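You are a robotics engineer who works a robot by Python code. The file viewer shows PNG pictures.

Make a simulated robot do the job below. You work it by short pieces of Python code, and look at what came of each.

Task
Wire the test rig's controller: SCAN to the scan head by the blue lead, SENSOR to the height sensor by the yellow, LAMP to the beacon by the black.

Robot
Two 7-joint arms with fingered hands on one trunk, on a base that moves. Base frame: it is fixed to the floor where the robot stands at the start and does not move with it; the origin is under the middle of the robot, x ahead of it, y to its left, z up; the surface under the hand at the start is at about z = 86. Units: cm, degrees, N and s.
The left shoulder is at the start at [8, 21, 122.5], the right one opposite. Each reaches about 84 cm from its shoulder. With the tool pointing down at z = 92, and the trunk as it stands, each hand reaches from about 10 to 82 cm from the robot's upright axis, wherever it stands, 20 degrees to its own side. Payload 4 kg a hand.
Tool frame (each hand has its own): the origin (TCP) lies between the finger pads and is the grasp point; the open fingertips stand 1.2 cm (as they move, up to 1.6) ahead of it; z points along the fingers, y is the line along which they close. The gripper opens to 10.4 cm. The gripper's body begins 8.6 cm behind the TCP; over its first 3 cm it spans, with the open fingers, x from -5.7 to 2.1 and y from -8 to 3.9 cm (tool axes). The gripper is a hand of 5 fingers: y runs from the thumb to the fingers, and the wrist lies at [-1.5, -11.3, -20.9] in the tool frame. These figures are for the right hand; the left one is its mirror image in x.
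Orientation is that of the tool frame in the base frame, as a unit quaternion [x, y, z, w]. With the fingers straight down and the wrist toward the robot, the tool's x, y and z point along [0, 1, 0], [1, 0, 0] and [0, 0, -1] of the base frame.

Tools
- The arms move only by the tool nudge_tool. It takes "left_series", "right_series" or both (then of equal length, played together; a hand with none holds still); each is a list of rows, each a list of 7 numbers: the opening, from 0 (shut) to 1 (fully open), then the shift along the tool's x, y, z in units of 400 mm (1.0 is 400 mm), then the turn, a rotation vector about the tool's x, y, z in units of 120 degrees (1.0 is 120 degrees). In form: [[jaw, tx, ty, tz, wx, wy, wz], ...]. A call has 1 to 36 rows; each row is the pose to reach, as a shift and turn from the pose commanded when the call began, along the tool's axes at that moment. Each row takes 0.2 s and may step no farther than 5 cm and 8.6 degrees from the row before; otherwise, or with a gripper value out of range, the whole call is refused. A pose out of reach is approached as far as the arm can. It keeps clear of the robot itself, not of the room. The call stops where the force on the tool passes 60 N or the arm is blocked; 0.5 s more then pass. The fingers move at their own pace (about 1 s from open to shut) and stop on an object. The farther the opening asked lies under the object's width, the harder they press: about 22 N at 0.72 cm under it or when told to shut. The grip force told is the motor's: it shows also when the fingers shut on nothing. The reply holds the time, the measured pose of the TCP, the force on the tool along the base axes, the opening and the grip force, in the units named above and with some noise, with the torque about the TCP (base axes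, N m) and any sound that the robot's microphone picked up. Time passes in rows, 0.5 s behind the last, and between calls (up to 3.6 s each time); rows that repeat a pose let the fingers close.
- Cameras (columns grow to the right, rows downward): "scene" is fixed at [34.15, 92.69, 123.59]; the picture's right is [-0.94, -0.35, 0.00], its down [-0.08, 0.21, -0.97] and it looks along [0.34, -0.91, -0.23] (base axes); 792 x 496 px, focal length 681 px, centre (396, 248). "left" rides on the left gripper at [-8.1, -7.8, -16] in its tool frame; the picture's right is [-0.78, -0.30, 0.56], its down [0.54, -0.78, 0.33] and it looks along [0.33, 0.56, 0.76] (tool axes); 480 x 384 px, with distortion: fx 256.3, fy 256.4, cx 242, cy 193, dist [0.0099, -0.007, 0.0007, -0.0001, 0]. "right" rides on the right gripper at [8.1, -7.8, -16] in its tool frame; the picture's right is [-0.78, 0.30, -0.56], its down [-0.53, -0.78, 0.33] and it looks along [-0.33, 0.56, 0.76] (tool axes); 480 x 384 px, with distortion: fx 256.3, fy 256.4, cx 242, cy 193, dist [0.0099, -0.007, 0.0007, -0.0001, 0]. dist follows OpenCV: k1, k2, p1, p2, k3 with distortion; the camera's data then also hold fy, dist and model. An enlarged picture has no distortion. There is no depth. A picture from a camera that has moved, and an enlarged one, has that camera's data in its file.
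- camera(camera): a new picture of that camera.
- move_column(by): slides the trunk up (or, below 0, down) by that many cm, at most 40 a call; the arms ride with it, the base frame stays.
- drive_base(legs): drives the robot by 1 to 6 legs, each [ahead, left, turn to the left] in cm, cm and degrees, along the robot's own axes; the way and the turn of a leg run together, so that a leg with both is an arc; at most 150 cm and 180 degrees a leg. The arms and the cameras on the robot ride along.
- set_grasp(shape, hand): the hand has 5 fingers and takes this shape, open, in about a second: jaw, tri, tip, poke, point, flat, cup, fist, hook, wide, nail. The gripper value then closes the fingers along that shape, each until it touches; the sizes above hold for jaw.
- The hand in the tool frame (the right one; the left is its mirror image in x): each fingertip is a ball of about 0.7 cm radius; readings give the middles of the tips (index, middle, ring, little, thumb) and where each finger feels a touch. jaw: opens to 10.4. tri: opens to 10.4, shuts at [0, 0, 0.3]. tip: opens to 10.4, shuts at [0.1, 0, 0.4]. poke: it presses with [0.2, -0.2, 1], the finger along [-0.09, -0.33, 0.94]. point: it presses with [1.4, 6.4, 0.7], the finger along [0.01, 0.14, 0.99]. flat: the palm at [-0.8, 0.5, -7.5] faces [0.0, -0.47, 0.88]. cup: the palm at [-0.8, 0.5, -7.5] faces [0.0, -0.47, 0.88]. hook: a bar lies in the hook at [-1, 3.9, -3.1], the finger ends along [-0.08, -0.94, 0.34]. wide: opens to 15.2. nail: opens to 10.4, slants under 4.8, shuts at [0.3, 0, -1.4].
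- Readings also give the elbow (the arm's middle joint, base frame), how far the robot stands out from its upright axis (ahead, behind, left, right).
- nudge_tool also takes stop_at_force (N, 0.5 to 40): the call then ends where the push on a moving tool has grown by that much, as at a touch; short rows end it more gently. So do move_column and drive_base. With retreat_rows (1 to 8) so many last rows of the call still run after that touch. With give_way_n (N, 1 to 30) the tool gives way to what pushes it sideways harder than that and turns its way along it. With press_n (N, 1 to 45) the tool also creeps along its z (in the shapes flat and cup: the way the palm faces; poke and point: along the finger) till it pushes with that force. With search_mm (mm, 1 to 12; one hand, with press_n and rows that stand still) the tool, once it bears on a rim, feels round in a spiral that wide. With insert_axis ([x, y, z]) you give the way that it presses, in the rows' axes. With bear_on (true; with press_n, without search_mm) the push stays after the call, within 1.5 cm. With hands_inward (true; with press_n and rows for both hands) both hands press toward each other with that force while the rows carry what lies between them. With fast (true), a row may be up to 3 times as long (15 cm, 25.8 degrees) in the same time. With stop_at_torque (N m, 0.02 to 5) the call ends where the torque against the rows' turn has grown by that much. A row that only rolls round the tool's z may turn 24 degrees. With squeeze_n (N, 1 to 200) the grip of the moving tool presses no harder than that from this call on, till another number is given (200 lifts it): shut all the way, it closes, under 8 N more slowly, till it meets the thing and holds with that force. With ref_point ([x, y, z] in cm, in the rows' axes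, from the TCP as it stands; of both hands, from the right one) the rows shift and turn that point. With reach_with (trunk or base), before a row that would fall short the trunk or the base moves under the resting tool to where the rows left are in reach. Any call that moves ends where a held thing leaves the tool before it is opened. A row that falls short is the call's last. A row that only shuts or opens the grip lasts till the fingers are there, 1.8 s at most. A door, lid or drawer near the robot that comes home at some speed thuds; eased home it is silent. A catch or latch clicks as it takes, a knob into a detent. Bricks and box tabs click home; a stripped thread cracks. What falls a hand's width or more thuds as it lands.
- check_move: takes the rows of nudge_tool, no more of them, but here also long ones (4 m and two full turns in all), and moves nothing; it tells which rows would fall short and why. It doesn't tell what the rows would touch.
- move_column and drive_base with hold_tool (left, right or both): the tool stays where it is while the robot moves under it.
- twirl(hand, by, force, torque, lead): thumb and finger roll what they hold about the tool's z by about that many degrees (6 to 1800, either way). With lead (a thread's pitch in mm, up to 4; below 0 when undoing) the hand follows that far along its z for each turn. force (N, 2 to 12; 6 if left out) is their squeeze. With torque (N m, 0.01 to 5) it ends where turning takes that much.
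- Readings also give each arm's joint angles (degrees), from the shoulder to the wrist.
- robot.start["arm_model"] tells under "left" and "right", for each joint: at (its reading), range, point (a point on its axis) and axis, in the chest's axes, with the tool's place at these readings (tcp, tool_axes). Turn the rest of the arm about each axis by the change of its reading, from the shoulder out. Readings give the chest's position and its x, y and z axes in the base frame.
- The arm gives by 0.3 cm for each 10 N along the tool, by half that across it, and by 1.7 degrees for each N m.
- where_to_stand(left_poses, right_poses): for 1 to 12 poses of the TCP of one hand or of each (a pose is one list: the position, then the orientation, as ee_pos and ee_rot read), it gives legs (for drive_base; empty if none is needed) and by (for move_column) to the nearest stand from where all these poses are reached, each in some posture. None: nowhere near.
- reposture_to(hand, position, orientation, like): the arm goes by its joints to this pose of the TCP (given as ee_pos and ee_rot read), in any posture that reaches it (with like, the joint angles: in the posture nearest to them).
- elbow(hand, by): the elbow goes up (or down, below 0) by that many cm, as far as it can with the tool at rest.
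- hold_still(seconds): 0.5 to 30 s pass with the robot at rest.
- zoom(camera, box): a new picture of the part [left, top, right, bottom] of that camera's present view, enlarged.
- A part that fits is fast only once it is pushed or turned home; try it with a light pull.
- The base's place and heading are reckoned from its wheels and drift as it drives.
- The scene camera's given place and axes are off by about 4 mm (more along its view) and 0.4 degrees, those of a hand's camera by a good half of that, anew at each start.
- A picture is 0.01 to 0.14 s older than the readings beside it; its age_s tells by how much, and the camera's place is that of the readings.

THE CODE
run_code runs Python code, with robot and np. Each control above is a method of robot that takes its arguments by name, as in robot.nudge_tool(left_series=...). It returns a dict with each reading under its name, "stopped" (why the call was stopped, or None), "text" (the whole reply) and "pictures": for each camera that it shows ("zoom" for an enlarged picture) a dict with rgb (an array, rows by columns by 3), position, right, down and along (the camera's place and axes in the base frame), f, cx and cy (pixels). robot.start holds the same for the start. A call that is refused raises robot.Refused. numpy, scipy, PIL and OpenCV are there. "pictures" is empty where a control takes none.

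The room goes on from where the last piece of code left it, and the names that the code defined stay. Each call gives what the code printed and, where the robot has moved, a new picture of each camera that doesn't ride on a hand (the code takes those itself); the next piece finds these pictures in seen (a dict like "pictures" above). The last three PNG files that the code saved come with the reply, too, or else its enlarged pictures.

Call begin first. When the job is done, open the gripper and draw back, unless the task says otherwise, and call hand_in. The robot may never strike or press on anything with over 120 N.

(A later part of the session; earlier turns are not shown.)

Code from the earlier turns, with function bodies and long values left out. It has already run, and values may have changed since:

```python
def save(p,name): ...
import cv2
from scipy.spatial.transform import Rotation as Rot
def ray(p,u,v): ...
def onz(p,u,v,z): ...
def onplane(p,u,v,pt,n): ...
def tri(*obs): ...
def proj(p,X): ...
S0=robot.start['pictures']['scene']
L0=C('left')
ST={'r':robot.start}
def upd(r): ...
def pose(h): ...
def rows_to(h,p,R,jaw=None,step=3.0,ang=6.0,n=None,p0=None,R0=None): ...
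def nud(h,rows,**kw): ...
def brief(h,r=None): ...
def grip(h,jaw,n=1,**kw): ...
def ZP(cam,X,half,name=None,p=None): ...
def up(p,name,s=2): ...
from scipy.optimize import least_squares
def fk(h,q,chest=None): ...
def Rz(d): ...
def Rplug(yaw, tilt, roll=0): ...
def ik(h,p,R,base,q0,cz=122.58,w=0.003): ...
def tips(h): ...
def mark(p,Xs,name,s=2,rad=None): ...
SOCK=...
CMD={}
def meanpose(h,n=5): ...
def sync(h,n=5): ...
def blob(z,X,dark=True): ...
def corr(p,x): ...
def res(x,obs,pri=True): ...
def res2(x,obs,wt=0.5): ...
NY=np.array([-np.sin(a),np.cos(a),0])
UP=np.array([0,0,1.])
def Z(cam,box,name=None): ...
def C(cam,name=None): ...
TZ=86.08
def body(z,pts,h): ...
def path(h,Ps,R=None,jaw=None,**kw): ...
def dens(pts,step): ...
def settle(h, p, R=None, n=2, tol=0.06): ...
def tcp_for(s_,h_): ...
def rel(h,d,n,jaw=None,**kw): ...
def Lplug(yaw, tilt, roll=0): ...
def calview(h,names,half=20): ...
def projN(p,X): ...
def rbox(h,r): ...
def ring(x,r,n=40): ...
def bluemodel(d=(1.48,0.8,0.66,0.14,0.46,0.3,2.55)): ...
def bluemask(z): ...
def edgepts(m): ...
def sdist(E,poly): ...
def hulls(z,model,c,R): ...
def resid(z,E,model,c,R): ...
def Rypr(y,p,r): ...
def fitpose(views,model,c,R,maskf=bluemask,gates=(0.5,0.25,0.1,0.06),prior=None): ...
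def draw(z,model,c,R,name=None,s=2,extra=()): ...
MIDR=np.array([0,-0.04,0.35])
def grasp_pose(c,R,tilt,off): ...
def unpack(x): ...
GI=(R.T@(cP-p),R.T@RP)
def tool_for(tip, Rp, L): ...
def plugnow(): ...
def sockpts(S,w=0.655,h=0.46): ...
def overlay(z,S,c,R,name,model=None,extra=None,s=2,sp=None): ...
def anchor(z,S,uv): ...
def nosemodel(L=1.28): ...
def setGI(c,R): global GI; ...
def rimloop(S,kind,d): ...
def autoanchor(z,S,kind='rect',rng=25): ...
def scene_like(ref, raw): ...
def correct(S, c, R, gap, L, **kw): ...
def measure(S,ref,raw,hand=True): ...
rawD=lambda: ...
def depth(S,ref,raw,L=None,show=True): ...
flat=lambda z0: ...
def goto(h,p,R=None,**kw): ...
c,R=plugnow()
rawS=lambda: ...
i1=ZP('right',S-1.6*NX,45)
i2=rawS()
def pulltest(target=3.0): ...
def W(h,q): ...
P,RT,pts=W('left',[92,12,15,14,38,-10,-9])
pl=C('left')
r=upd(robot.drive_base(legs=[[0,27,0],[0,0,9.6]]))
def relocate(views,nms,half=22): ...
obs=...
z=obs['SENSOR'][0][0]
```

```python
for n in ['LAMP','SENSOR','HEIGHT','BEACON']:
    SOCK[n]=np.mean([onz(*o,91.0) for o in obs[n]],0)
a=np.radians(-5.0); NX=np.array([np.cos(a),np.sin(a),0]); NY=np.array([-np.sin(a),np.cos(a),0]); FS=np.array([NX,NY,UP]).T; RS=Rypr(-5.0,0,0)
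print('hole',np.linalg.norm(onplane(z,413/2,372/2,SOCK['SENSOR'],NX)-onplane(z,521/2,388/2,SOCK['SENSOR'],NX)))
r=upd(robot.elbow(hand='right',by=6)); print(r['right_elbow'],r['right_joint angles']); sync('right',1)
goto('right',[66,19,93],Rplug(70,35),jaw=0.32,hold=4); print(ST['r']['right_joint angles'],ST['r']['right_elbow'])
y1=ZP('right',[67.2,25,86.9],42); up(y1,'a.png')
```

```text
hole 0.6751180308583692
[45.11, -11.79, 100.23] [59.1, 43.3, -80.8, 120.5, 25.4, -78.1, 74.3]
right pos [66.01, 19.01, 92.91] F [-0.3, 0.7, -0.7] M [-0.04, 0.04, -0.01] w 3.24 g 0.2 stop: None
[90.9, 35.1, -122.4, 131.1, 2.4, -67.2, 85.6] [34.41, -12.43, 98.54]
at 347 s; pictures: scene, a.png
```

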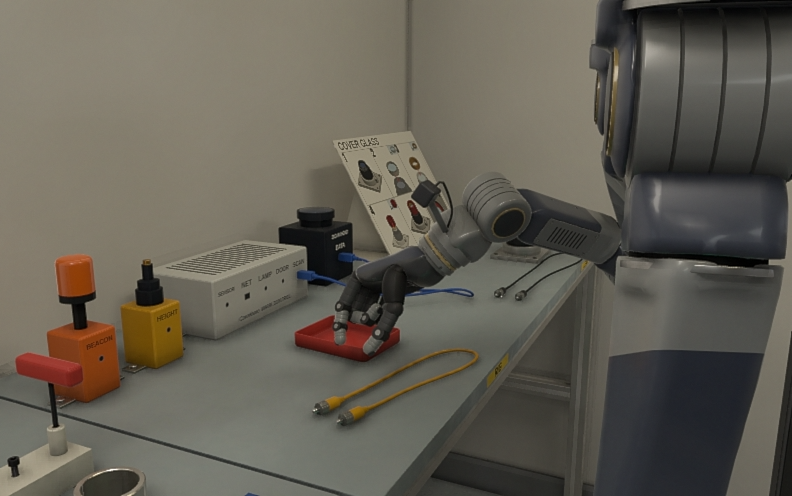

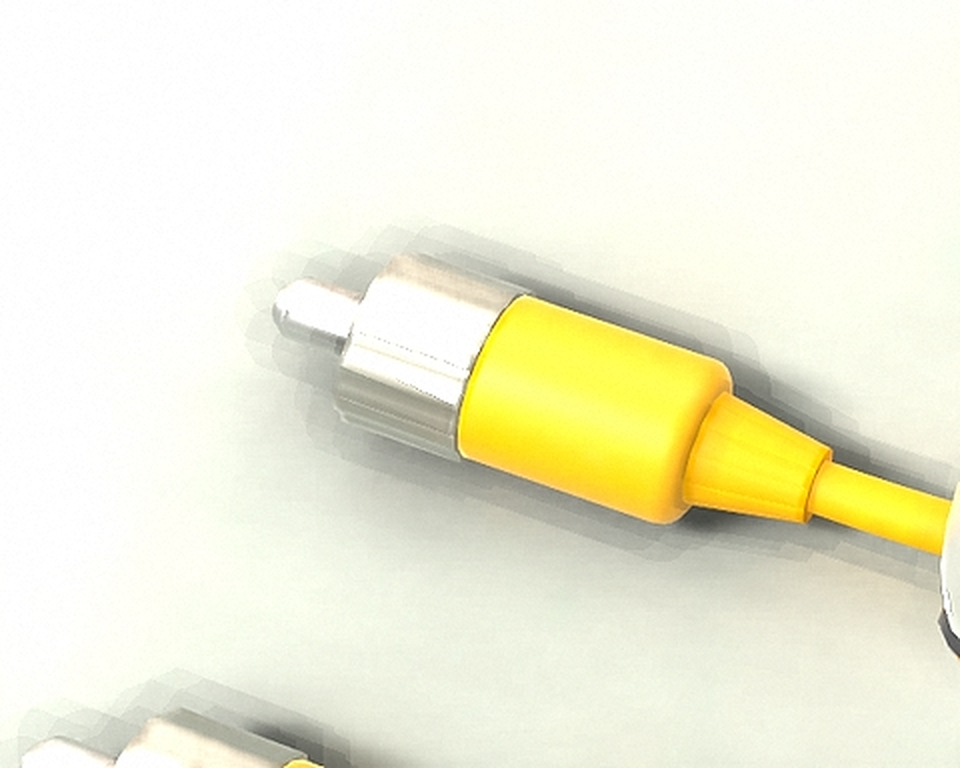

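```python
def yelmask(z):
    im=cv2.GaussianBlur(z['rgb'],(3,3),0).astype(float); return ((im[...,0]-im[...,2])/(im[...,0]+10)>0.36)
# origin: middle of the 3 cm body (collar included)
def roundmodel(d=(0.75,0.42,1.5,0.49,0.3,2.55)):
    r,xc,xr,b1,b2,xb=d
    return [np.concatenate([ring(xc,r),ring(-xr+0.22,r),ring(-xr+0.065,r-0.065),ring(-xr,r-0.22)]),np.r_[ring(-xr,b1),ring(-xb,b2)]]
def roundextra(r=0.78,xc=0.42,pin=1.0,rp=0.275):
    return [np.r_[ring(xc,r),ring(1.5,r)],np.concatenate([ring(1.5,rp),ring(1.5+pin-0.2,rp),ring(1.5+pin,rp*0.45)])]
h=TZ+0.78
for nm,uv in dict(tip=(273,310),collarfront=(372,337),collarback=(497,377),rear=(700,445),boot=(818,487),e1=(620,330),e2=(565,492)).items(): print(nm,onz(y1,uv[0]/2,uv[1]/2,h))
E=edgepts(yelmask(y1)); cY=(onz(y1,372/2,337/2,h)+onz(y1,700/2,445/2,h))/2
x=np.r_[0.75,0.42,0.49,0.3,2.55,cY[:2],69.]
def up_(x): return roundmodel((x[0],x[1],1.5,*x[2:5])),np.array([x[5],x[6],TZ+x[0]+0.02]),Rypr(x[7],0,0)
for g in (0.25,0.08,0.04):
    sel=E[np.abs(resid(y1,E,*up_(x)))<g]; s_=least_squares(lambda x:resid(y1,sel,*up_(x)),x,loss='soft_l1',f_scale=g/5); x=s_.x
print(np.round(x,3).tolist()); YM,cY,RY=up_(x); XR=x.copy()
draw(y1,YM,cY,RY,'a.png',extra=roundextra(xc=x[1]))
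```

```text
tip [67.93 26.85 86.86]
collarfront [67.65 25.98 86.86]
collarback [67.26 24.89 86.86]
rear [66.61 23.16 86.86]
boot [66.22 22.17 86.86]
e1 [67.64 23.89 86.86]
e2 [66.26 24.24 86.86]
[0.697, 0.428, 0.501, 0.24, 2.812, 67.136, 24.499, 69.102]
at 347 s; pictures: a.png
```

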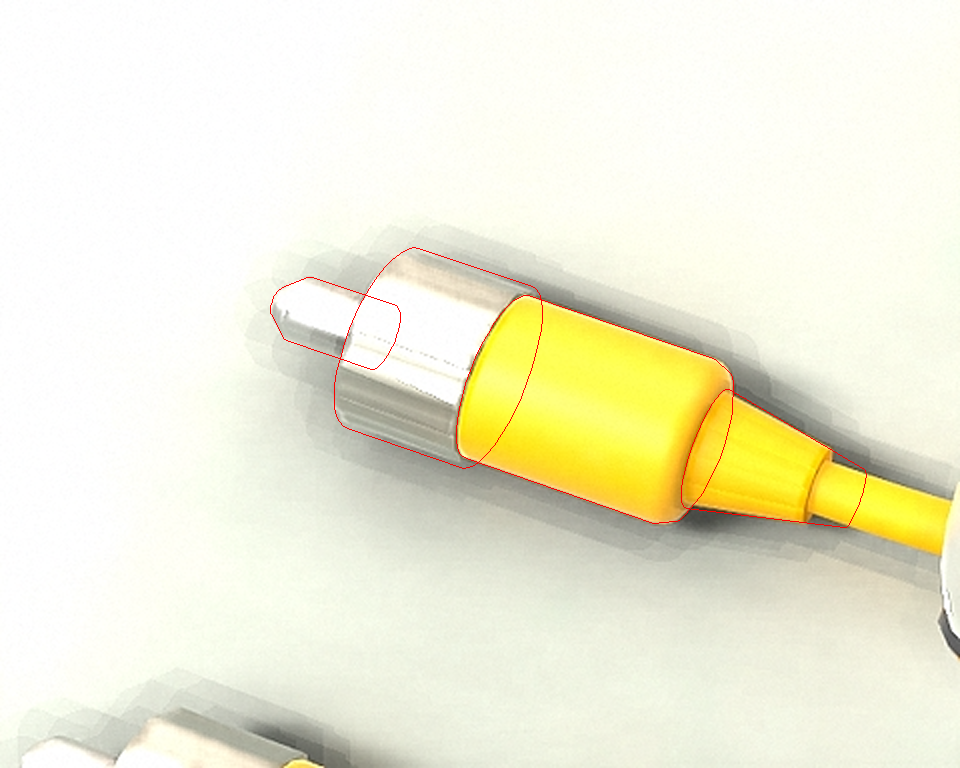

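```python
YM=roundmodel((0.7,0.43,1.5,0.5,0.29,2.55)); YE=roundextra(r=0.73,xc=0.43,pin=0.97); LR=2.47
flatR=lambda z0: (lambda cc,RR_: np.r_[5*(cc[2]-z0),5*RR_[2,0],1*RR_[2,1]])
def pick_round(cY,RY,model,maskf,tilt=33,off=-0.2):
    yaw=np.degrees(np.arctan2(RY[1,0],RY[0,0])); RY=Rypr(yaw,0,0)
    c=np.array([cY[0],cY[1],TZ+0.9]); tg,Rt=grasp_pose(c,RY,tilt,off)
    goto('right',tg+2.0*UP,Rt,jaw=0.28,step=1.5,hold=1,quiet=True)
    goto('right',tg+0.6*UP,Rt,step=0.5,hold=4,stop_at_force=3,quiet=True)
    for i in range(3):
        z=ZP('right',cY,45); cY,RY2=fitpose([z],model,cY,RY,maskf=maskf,gates=(0.35,0.15,0.07,0.04),prior=flatR(TZ+0.71))
        p,R=pose('right'); d=RY.T@(p+R@MIDR-cY)-[off,0,0]; d[2]=0; print('pinch off',d)
        if np.abs(d).max()<0.12: break
        goto('right',CMD['right'][0]-RY@d*0.8,Rt,hold=4,quiet=True)
    r=goto('right',CMD['right'][0]-1.2*UP,Rt,step=0.06,stop_at_force=1.5); print(r.get('right_touch'),'tips z',tips('right')[[0,4],2]-TZ)
    z=ZP('right',cY,45); cY,RY2=fitpose([z],model,cY,RY,maskf=maskf,gates=(0.35,0.15,0.07,0.04),prior=flatR(TZ+0.71))
    p,R=pose('right'); print('pinch',RY.T@(p+R@MIDR-cY)); draw(z,model,cY,RY2,'a.png',extra=YE)
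    ZP('scene',cY+[1,0,0.5],45,'b.png',p=S0)
    return cY,RY2
cY,RY=pick_round(cY,RY,YM,yelmask); print(ST['r']['right_joint angles'],ST['r']['right_elbow'])
```

```text
fit [67.16 24.54 86.79] ypr [69.21 -0.49  0.16] n [242] rms 0.009
pinch off [-0.18 -0.13  0.  ]
fit [67.31 24.54 86.79] ypr [69.01 -0.05  0.  ] n [236] rms 0.007
pinch off [-0.07  0.09  0.  ]
right pos [67.2, 24.22, 87.3] F [0.2, -0.2, -0.5] M [0.01, 0.0, -0.01] w 2.79 g 0.0 stop: stopped in row 13 (right hand): the force on the tool changed by as much as was asked; the commanded pose now lies on the row's line, as far along as the tool got
  ERR [ 0.21 -0.07  0.63] 0.4
None tips z [0.93 0.96]
fit [67.34 24.58 86.79] ypr [68.93 -0.06  0.47] n [240] rms 0.006
pinch [-0.2   0.04  0.22]
[83.2, 24.8, -126.2, 118.4, -11.9, -65.7, 91.1] [36.07, -7.79, 95.69]
at 354 s; pictures: scene, a.png, b.png
```

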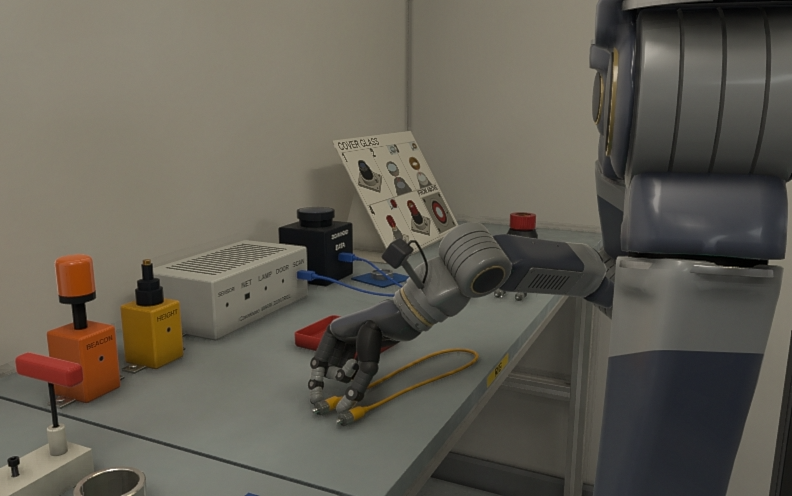

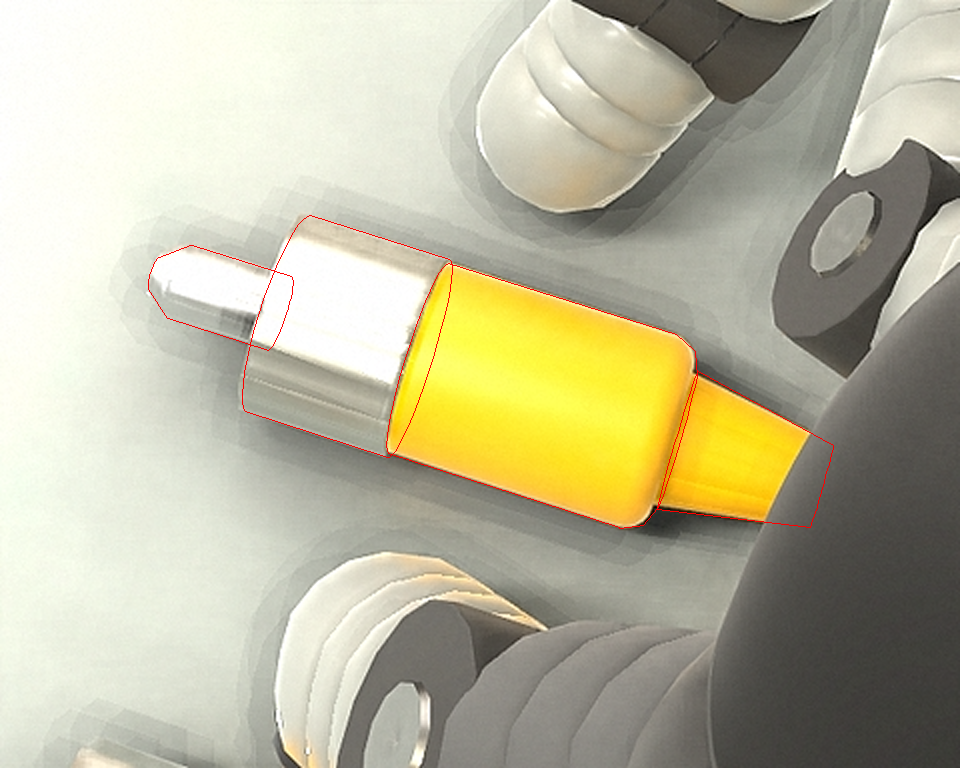

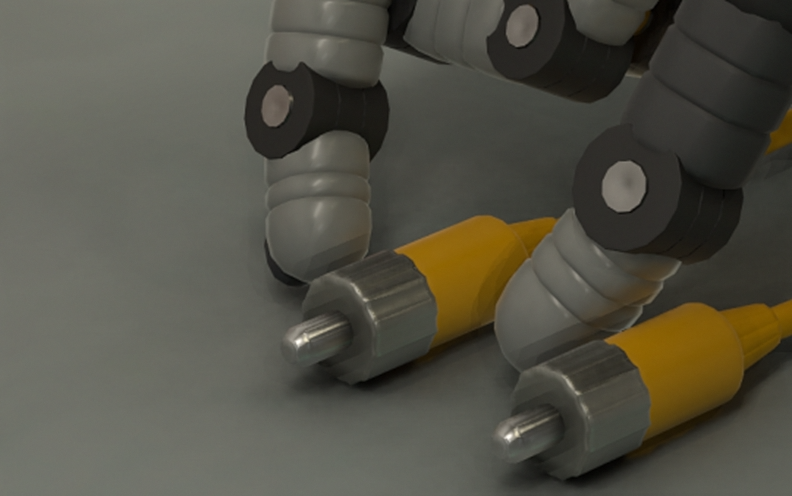

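```python
r=goto('right',CMD['right'][0]-0.5*UP,step=0.05,stop_at_force=2.2); print(r.get('right_touch'),'tips z',tips('right')[[0,4],2]-TZ)
r=grip('right',0.0,n=3,squeeze_n=18); brief('right',r); print(r.get('right_touch'))
up(ZP('right',cY,45),'a.png')
goto('right',CMD['right'][0]+3*UP,step=0.6,hold=5); print(ST['r'].get('right_touch'))
y2=ZP('right',cY+3*UP,45); up(y2,'b.png'); ZP('scene',cY+[1,0,3],45,'c.png',p=S0)
```

```text
right pos [67.01, 24.12, 87.21] F [-0.6, 0.4, 0.9] M [0.02, 0.03, -0.02] w 2.75 g 0.0 stop: stopped in row 4 (right hand): the force on the tool changed by as much as was asked; the commanded pose now lies on the row's line, as far along as the tool got
  ERR [-0.19 -0.1   0.41] 0.0
[None, None, None, None, [-0.46, -2.33, 1.2]] tips z [0.84 0.94]
right pos [67.05, 24.17, 87.21] F [0.0, 0.2, 0.8] M [-0.01, 0.01, 0.0] w 0.58 g 7.0 stop: None
[[0.1, 0.36, 0.5], None, None, None, [-0.02, -1.04, 0.43]]
right pos [67.08, 24.23, 90.23] F [0.3, -0.1, -0.2] M [0.03, -0.01, 0.0] w 0.74 g 8.3 stop: None
[[0.12, 0.42, 0.54], None, None, None, [0.12, -1.03, 0.33]]
at 359 s; pictures: scene, a.png, b.png, c.png
```

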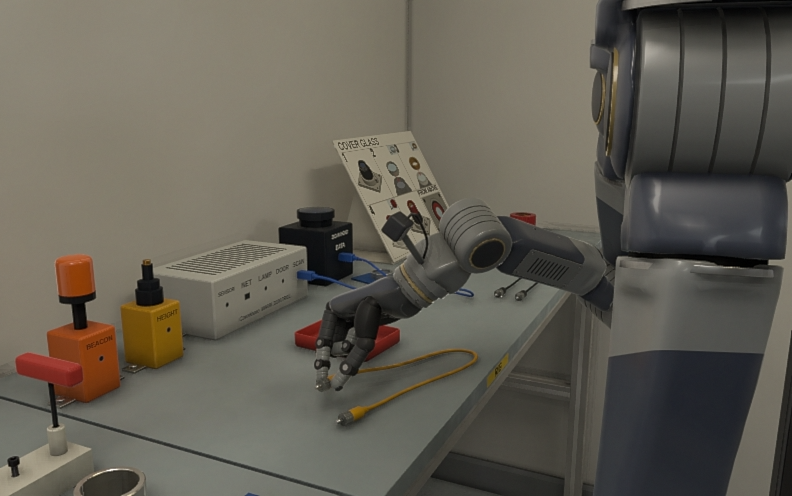

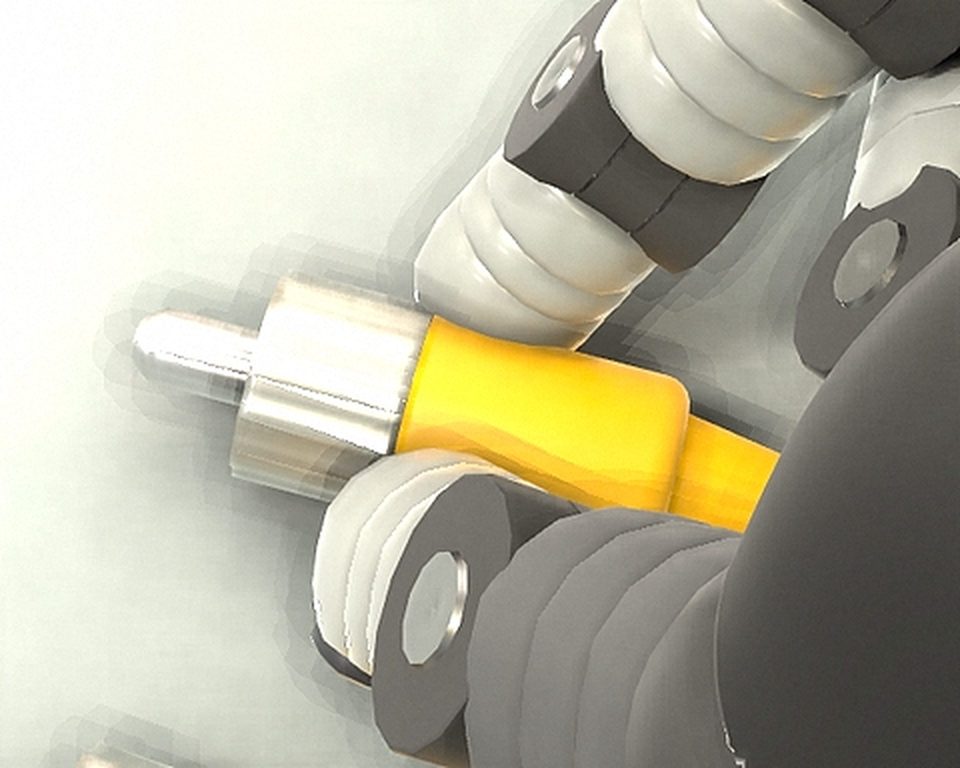

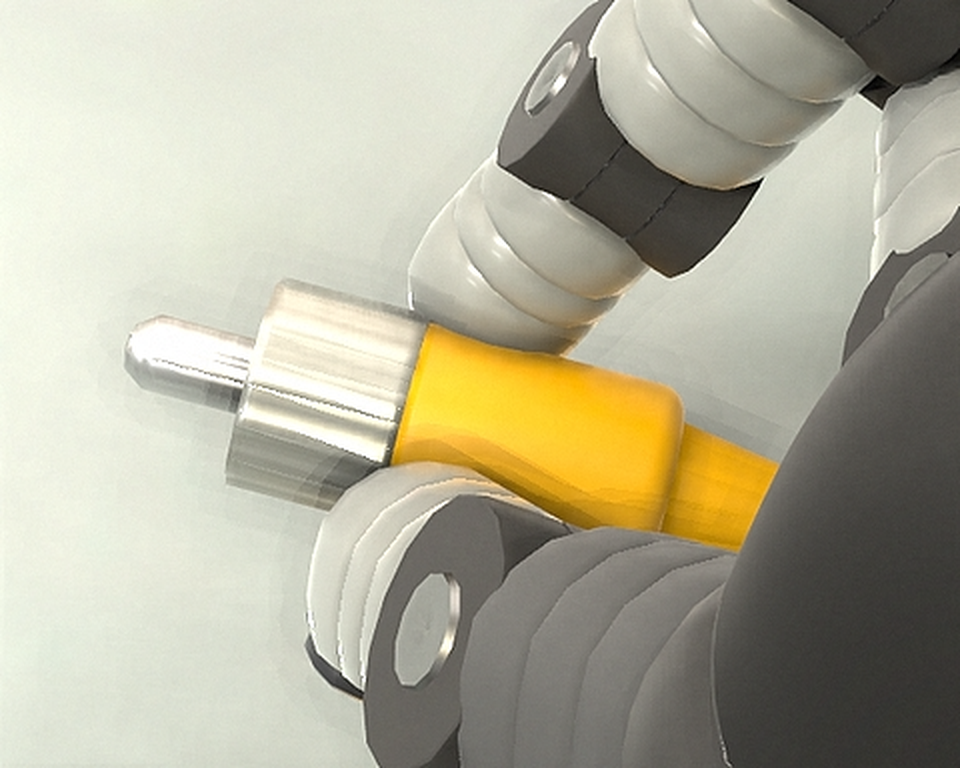

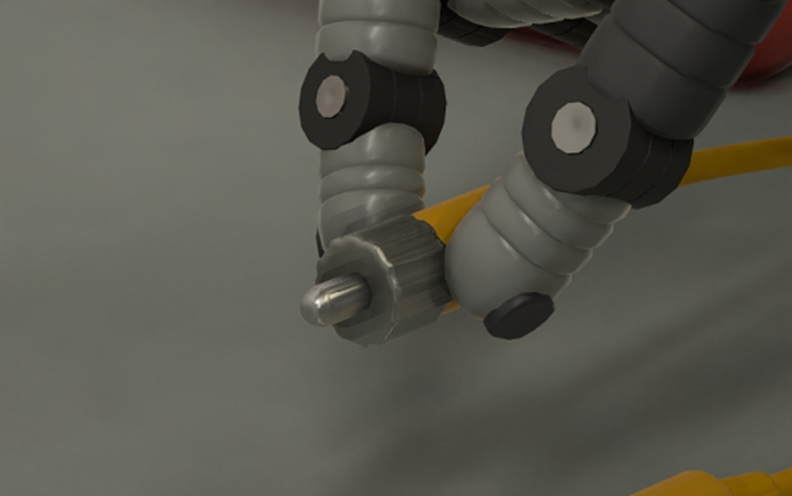

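```python
r=grip('right',0.0,n=6,squeeze_n=18); brief('right',r); print(r.get('right_touch'),r['right_fingertips'])
upd(robot.hold_still(seconds=3)); brief('right'); print(ST['r'].get('right_touch'))
y3=ZP('right',cY+3*UP,45); up(y3,'a.png')
```

```text
right pos [67.08, 24.22, 90.23] F [0.5, -0.3, -1.0] M [-0.01, 0.03, -0.01] w 0.65 g 8.4 stop: None
[[0.19, 0.45, 0.46], None, None, None, [0.21, -0.99, 0.37]] [[0.16, 0.76, 0.38], [-0.86, -0.29, -5.9], [-2.5, -0.34, -6.48], [-3.72, -0.49, -6.96], [0.18, -1.46, 0.27]]
right pos [67.08, 24.22, 90.23] F [0.9, 0.1, 0.0] M [0.01, -0.01, 0.0] w 0.71 g 8.2 stop: None
[[0.16, 0.36, 0.53], None, None, None, [0.11, -0.95, 0.43]]
at 364 s; pictures: scene, a.png
```

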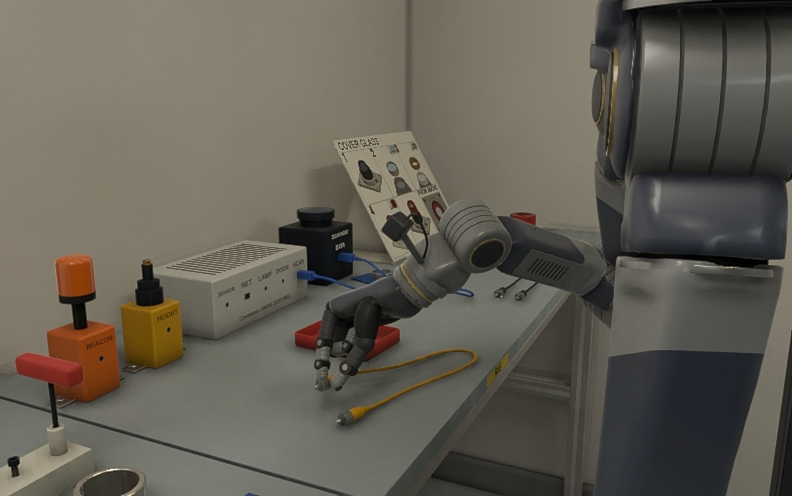

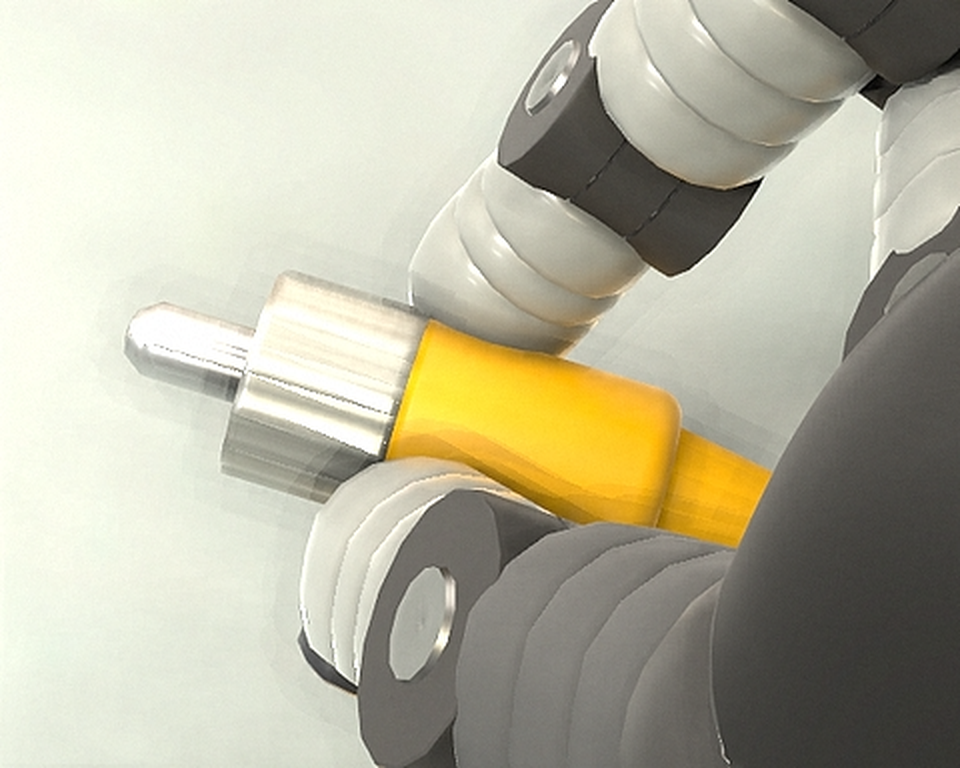

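```python
p,R=pose('right'); cin=p+R@np.array([0.3,-0.3,0.45])
cY,RY=fitpose([y3],YM,cY+3*UP,RY,maskf=yelmask,gates=(0.3,0.12,0.06,0.04),prior=lambda cc,RR_:np.r_[2*(cc[2]-(TZ+3.72)),2*RR_[2,0],RR_[2,1]])
draw(y3,YM,cY,RY,'c.png',extra=YE); setGI(cY,RY); print(GI[0])
S=SOCK['SENSOR']; RHOLE=0.335
rawN=lambda: ZP('scene',SOCK['SENSOR']-2*NX,30,p=S0); refN0=rawN()
goto('right',CMD['right'][0]+8*UP,step=1.2)
p1,R1_=tool_for([79,19,101],Rypr(35,0,0),LR); goto('right',p1,R1_,step=1.2,ang=4)
p1,R1_=tool_for(S-4*NX+7*UP,RS,LR); goto('right',p1,R1_,step=1.2,ang=4)
p1,R1_=tool_for(S-1.3*NX,RS,LR); goto('right',p1,R1_,step=0.8,hold=4,stop_at_force=4)
print(ST['r']['right_joint angles'],ST['r']['right_elbow'])
c,R=plugnow()
def circ(S): return rimloop(S,'round',0)
i1=ZP('right',S-1.8*NX,45); i2=rawN()
overlay(i1,S,c,R,'a.png',YM,YE,sp=circ(S)); overlay(i2,S,c,R,'b.png',YM,YE,s=1,sp=circ(S))
```

```text
fit [67.41 24.48 89.8 ] ypr [61.64 -0.94  0.06] n [100] rms 0.015
[0.06 0.21 0.56]
right pos [67.24, 24.22, 98.28] F [0.5, 0.2, 0.4] M [-0.01, 0.0, -0.01] w 0.75 g 8.0 stop: None
right pos [76.82, 17.53, 101.4] F [0.6, 0.0, 0.5] M [0.05, 0.02, 0.01] w 0.65 g 8.1 stop: None
right pos [79.82, 14.34, 100.6] F [-0.6, -0.3, -1.0] M [0.03, -0.01, -0.01] w 0.72 g 8.1 stop: None
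  ERR [-6.44  6.75  2.16] 26.8
['right hand out of reach, approached as far as the arm can: row 5 (row 5: joint 1, 2 at its end (1 is at the shoulder); short by 1.4 cm and 3.0 degrees)']
Traceback (most recent call last):
  File "code77", line 9, in <module>
    p1,R1_=tool_for(S-4*NX+7*UP,RS,LR); goto('right',p1,R1_,step=1.2,ang=4)
                                        ~~~~^^^^^^^^^^^^^^^^^^^^^^^^^^^^^^^
  File "code50", line 7, in goto
    CMD[h]=pose(h); raise RuntimeError('fell short %.1f'%e)
                    ^^^^^^^^^^^^^^^^^^^^^^^^^^^^^^^^^^^^^^^
RuntimeError: fell short 9.6
at 370 s; pictures: scene, c.png
```

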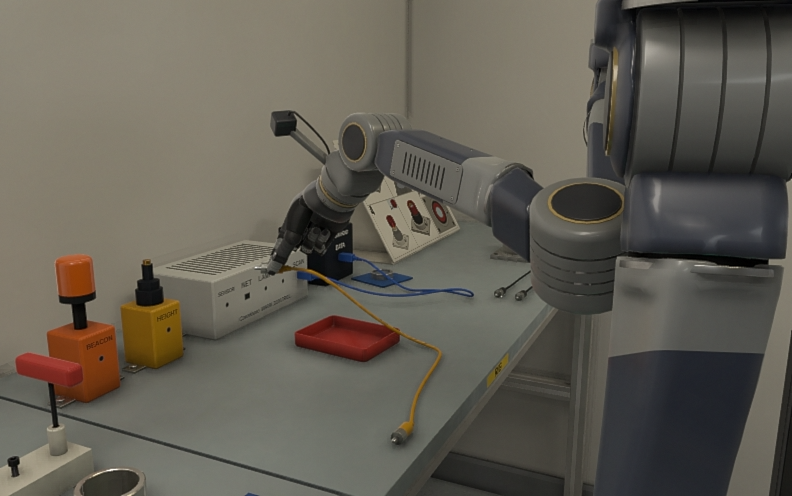

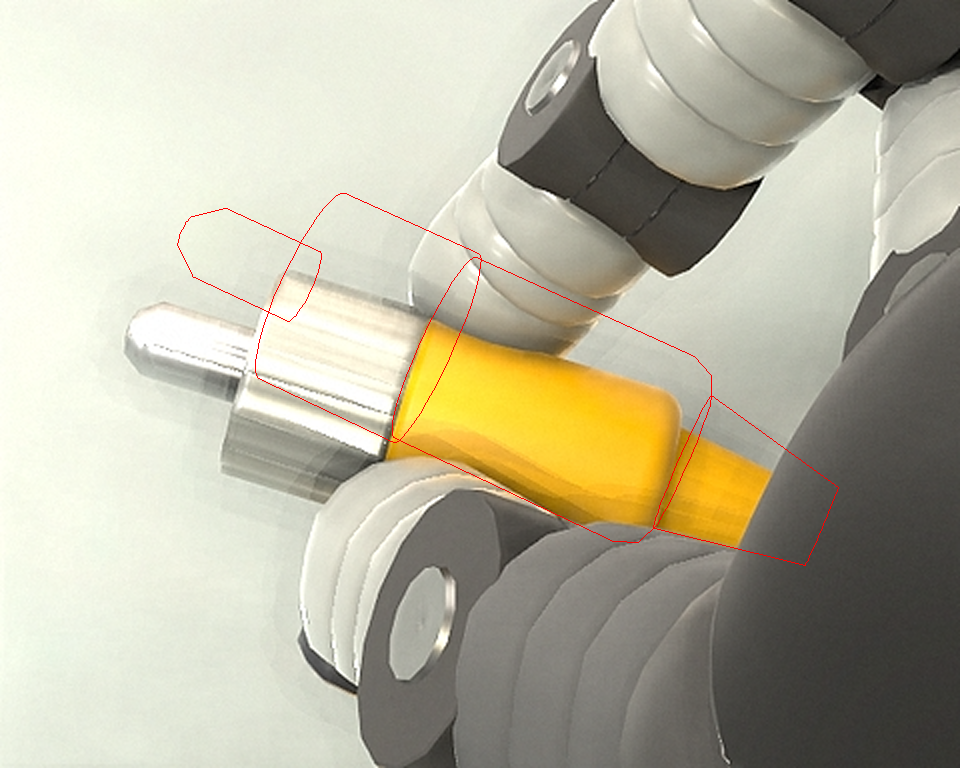

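```python
print(ST['r']['right_joint angles'],ST['r']['right_elbow'],ST['r']['chest position'])
print('Y2',onz(S0,402,433,86.7),'edge',onz(S0,420,462,86),onz(S0,440,440,86),'bend',onz(S0,440,353,86.3))
base=(24.7,25.9,5.2); p,R=pose('right')
for q0_ in ([30,45,-60,110,0,-100,110],[0,20,-20,110,-30,-95,85],ST['r']['right_joint angles']):
    q,e_,el=ik('right',p,R,base,np.array(q0_,float),w=0.05); print(q.round(0),round(e_,2),el.round(0))
ZP('scene',[62,20,87],130,'a.png',p=S0)
```

```text
[106.8, -66.5, -95.3, 109.2, -67.5, -54.7, 43.8] [38.05, 33.07, 110.46] [25.0, 26.18, 122.46]
Y2 [57.3  27.95 86.7 ] edge [53.91 31.86 86.  ] [53.28 26.75 86.  ] bend [60.4   2.93 86.3 ]
[  29.   45.  -63.  108.   -3. -108.  109.] 0.0 [ 52.  -4. 101.]
[  -3.   28.  -18.  108.  -28. -101.   85.] 0.0 [47.  7. 95.]
[107. -66. -96. 108. -68. -55.  45.] 0.2 [ 38.  33. 110.]
at 370 s; pictures: a.png
```

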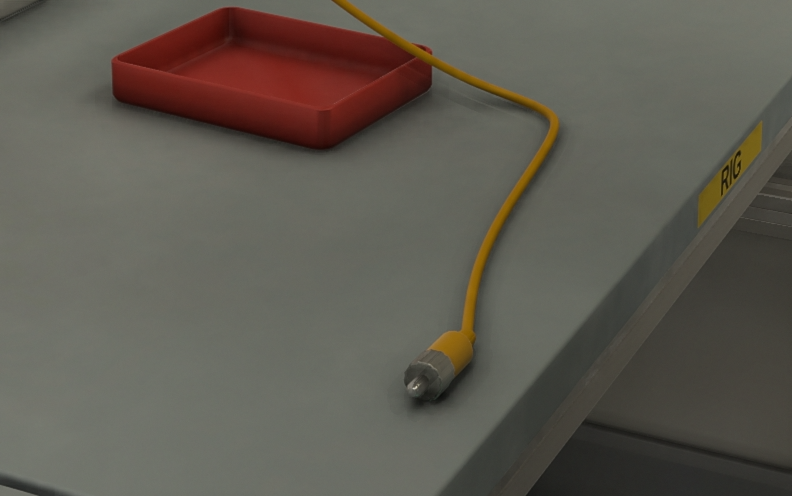

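```python
sync('right',1)
Rpick=Rplug(69,33)
for pos,R in [([76.8,17.5,100.5],Rplug(42,33)),([72,21,98.5],Rplug(56,33)),([67.2,24.2,96],Rpick),([67.2,24.2,92],Rpick)]:
    goto('right',pos,R,step=1.0,ang=3,quiet=True); print(ST['r']['right_joint angles'],ST['r']['right_elbow'],ST['r']['right_width'])
```

```text
[100.7, -54.6, -98.6, 116.9, -50.9, -64.2, 35.6] [34.99, 30.07, 105.1] 0.63
[88.9, -47.5, -91.0, 124.0, -36.4, -67.4, 26.0] [30.3, 27.7, 102.38] 0.63
[73.3, -41.3, -79.0, 128.2, -23.3, -67.8, 20.3] [25.72, 23.74, 100.44] 0.63
[54.4, -23.5, -67.2, 123.9, -17.4, -64.8, 39.2] [25.22, 14.03, 95.38] 0.72
at 378 s; pictures: scene
```

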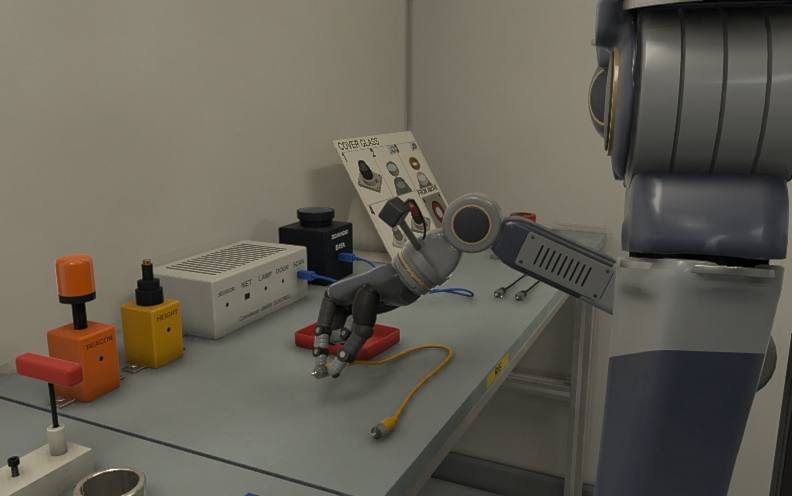

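```python
r=upd(robot.elbow(hand='right',by=-6)); print(r['right_elbow'],r['right_joint angles'],r['stopped'],r['right_width']); print(r['text'][-250:]); sync('right',1)
```

```text
[26.56, 9.44, 94.01] [41.3, -15.1, -59.8, 123.8, -16.5, -67.3, 49.2] None 0.6
runk travel left (down, up): [-60.0, 24.0]
robot x, y, heading: [24.69, 25.92, 5.2]
stands out: [44.8, 27.0, 51.8, 30.0]
chest position: [24.93, 26.02, 122.55]
chest axes: [[0.9956, 0.0937, -0.0009], [-0.0937, 0.9956, -0.0006], [0.0008, 0.0006, 1.0]]
at 380 s; pictures: scene
```

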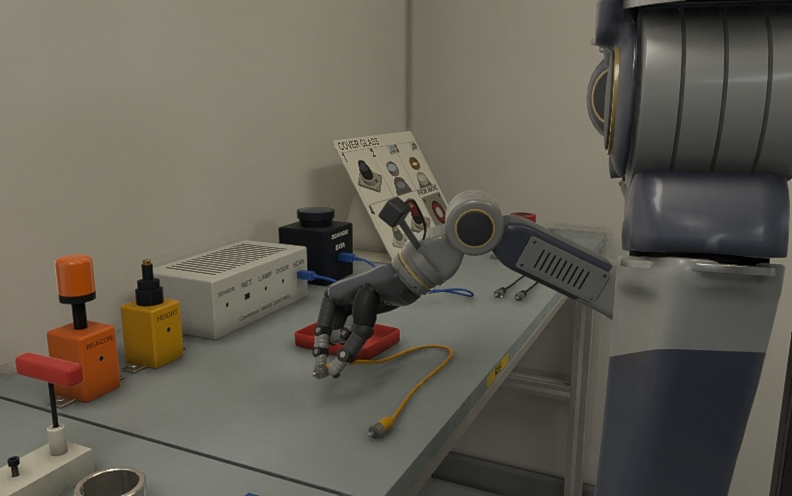

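```python
for pos in ([69,21,92.5],[71,18,93],[73,15,94],[75,12,95]):
    goto('right',pos,Rpick,step=1.0,quiet=True); print(ST['r']['right_joint angles'],ST['r']['right_elbow'],ST['r']['right_width'])
    if ST['r']['right_joint angles'][1]<-22: break
```

```text
[44.3, -10.6, -54.7, 124.6, -6.2, -70.2, 43.1] [28.47, 8.81, 93.17] 0.66
[47.2, -4.4, -51.6, 123.2, 1.9, -72.7, 40.5] [31.0, 6.94, 92.82] 0.66
[49.2, 3.0, -48.8, 121.3, 9.4, -75.6, 39.7] [33.88, 4.56, 92.79] 0.66
[50.9, 10.2, -45.4, 118.0, 17.0, -77.6, 38.4] [36.48, 2.02, 93.1] 0.66
at 386 s; pictures: scene
```

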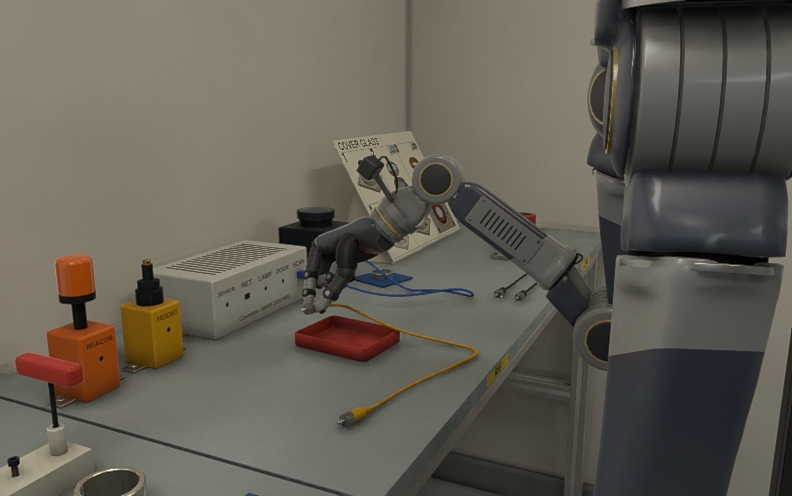

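```python
goto('right',[80,8,96],Rplug(58,33),step=1.0,quiet=True); print(ST['r']['right_joint angles'],ST['r']['right_elbow'])
r=upd(robot.elbow(hand='right',by=5)); print(r['right_elbow'],r['right_joint angles']); sync('right',1)
goto('right',[83,7.5,95.5],Rplug(30,33),step=1.0,ang=3,quiet=True); print(ST['r']['right_joint angles'],ST['r']['right_elbow'])
assert ST['r']['right_joint angles'][1]>15
goto('right',[86,7.2,94.5],Rplug(-5,33),step=1.0,ang=3,quiet=True); print(ST['r']['right_joint angles'],ST['r']['right_elbow'])
GI=(np.array([0.25,-0.3,0.65]),Rplug(0,33).T@Rypr(1.5,0,0))
p1,R1_=tool_for(S-1.4*NX,RS,LR); goto('right',p1,R1_,step=0.6,hold=4,stop_at_force=4)
c,R=plugnow()
def circ(S): return rimloop(S,'round',0)
i1=ZP('right',S-1.8*NX,45); i2=rawN()
overlay(i1,S,c,R,'a.png',YM,YE,sp=circ(S)); overlay(i2,S,c,R,'b.png',YM,YE,s=2,sp=circ(S))
```

```text
ERR [ 0.06 -0.08 -0.37] 0.4
[46.9, 19.3, -42.4, 111.3, 12.6, -76.6, 51.0] [40.48, -0.86, 93.86]
[41.19, -12.0, 99.02] [69.4, 39.3, -78.1, 111.4, 21.6, -70.1, 73.6]
[47.4, 39.2, -70.4, 104.7, -2.6, -89.8, 104.2] [47.16, -7.82, 98.73]
[20.2, 47.4, -57.0, 80.6, -10.4, -111.1, 133.8] [55.01, -1.07, 101.42]
right pos [88.68, 6.92, 91.49] F [-0.2, 0.8, 0.4] M [0.02, 0.01, -0.06] w 0.66 g 8.8 stop: None
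at 397 s; pictures: scene, a.png, b.png
```

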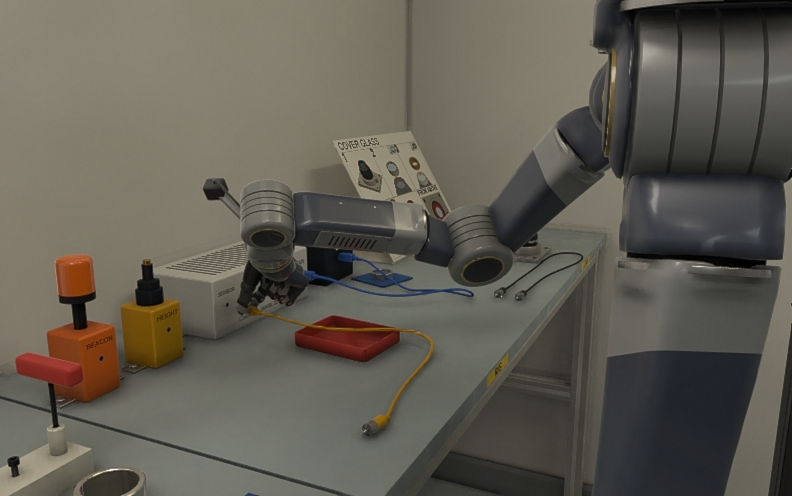

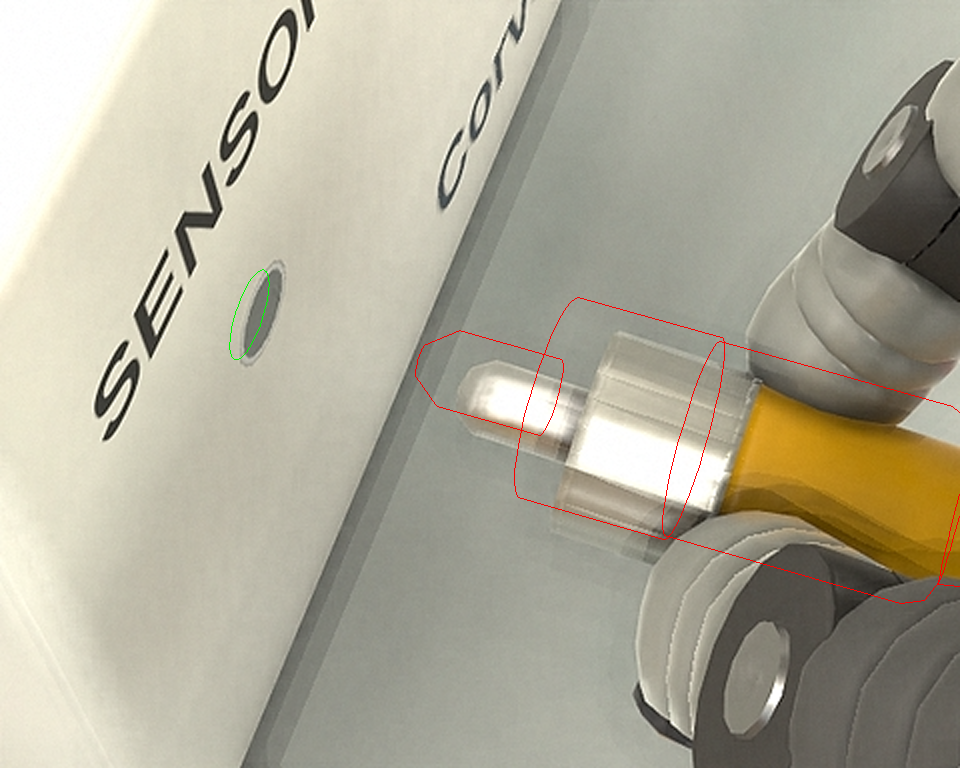

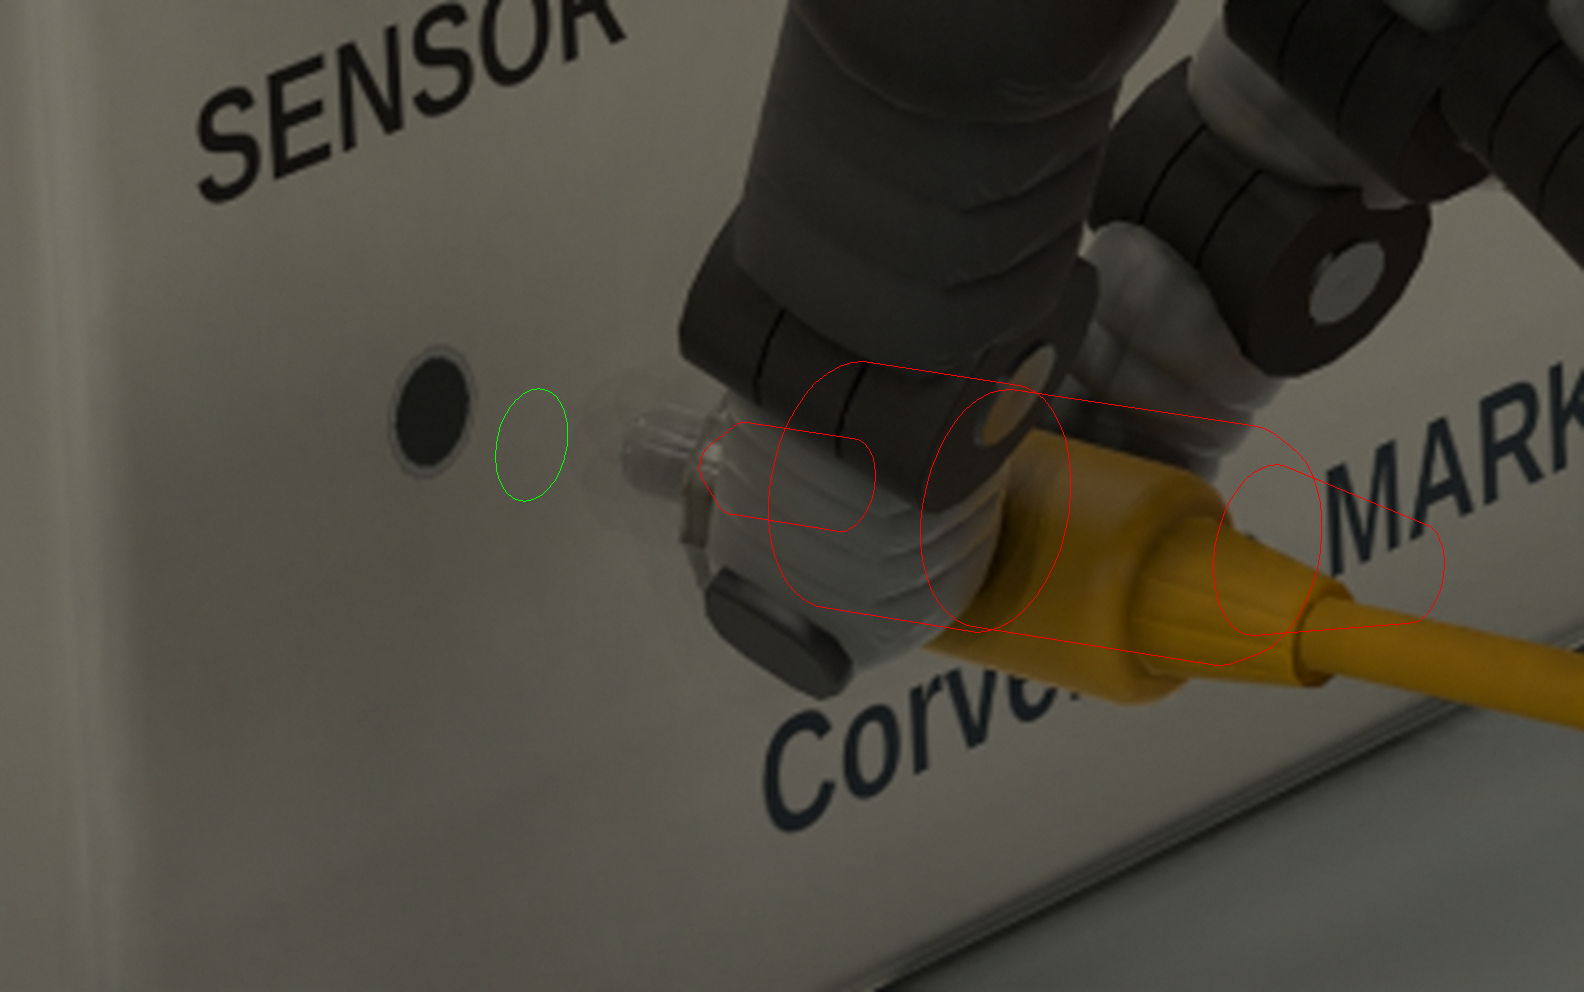

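```python
PIN=np.array([LR-0.28,0,0]); BOOT=np.array([-2.55,0,0])
def fitpts(pts,c,R,views=(),maskf=None,model=None,gates=(0.06,0.04)):
    def pr(cc,RR_,w=1.0):
        r=[]
        for z,M,uv in pts:
            X=cc+RR_@M; r+=list(w*(projN(z,X[None])[0]-np.array(uv))*((X-z['position'])@z['along'])/z['f'])
        return np.r_[r,RR_[2,1]]
    s_=least_squares(lambda x:np.r_[pr(c+x[:3],R@Rot.from_rotvec(x[3:]).as_matrix()),0.01*x],np.zeros(6)); c=c+s_.x[:3]; R=R@Rot.from_rotvec(s_.x[3:]).as_matrix()
    print('pts fit',Rot.from_matrix(R).as_euler('ZYX',degrees=True),'res',np.abs(s_.fun).max().round(3))
    if views: c,R=fitpose(list(views),model,c,R,maskf=maskf,gates=gates,prior=lambda cc,RR_:pr(cc,RR_,3.0))
    return c,R
def report(S,c,R):
    print('tip rel',FS.T@(c+R[:,0]*LR-S),'ypr rel',Rot.from_matrix(RS.T@R).as_euler('ZYX',degrees=True))
a1=autoanchor(i1,S,'round'); refN=anchor(i2,S,(433/2,412/2))
c2,R2=fitpts([(a1,PIN,(497/2,398/2)),(refN,PIN,(662/2,452/2)),(refN,BOOT,(1328/2,633/2)),(a1,np.array([0.43,0,0]),(738/2,466/2))],c,R,[a1,refN],yelmask,YM)
report(S,c2,R2); setGI(c2,R2)
overlay(a1,S,c2,R2,'a.png',YM,YE,sp=circ(S)); overlay(refN,S,c2,R2,'b.png',YM,YE,s=2,sp=circ(S))
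```

```text
pts fit [-4.88 -5.39 -0.  ] res 0.057
fit [89.06  7.35 90.84] ypr [-4.74 -5.78 -0.48] n [73, 205] rms 0.024
tip rel [-1.58  0.18  0.09] ypr rel [ 0.26 -5.78 -0.48]
at 397 s; pictures: a.png, b.png
```

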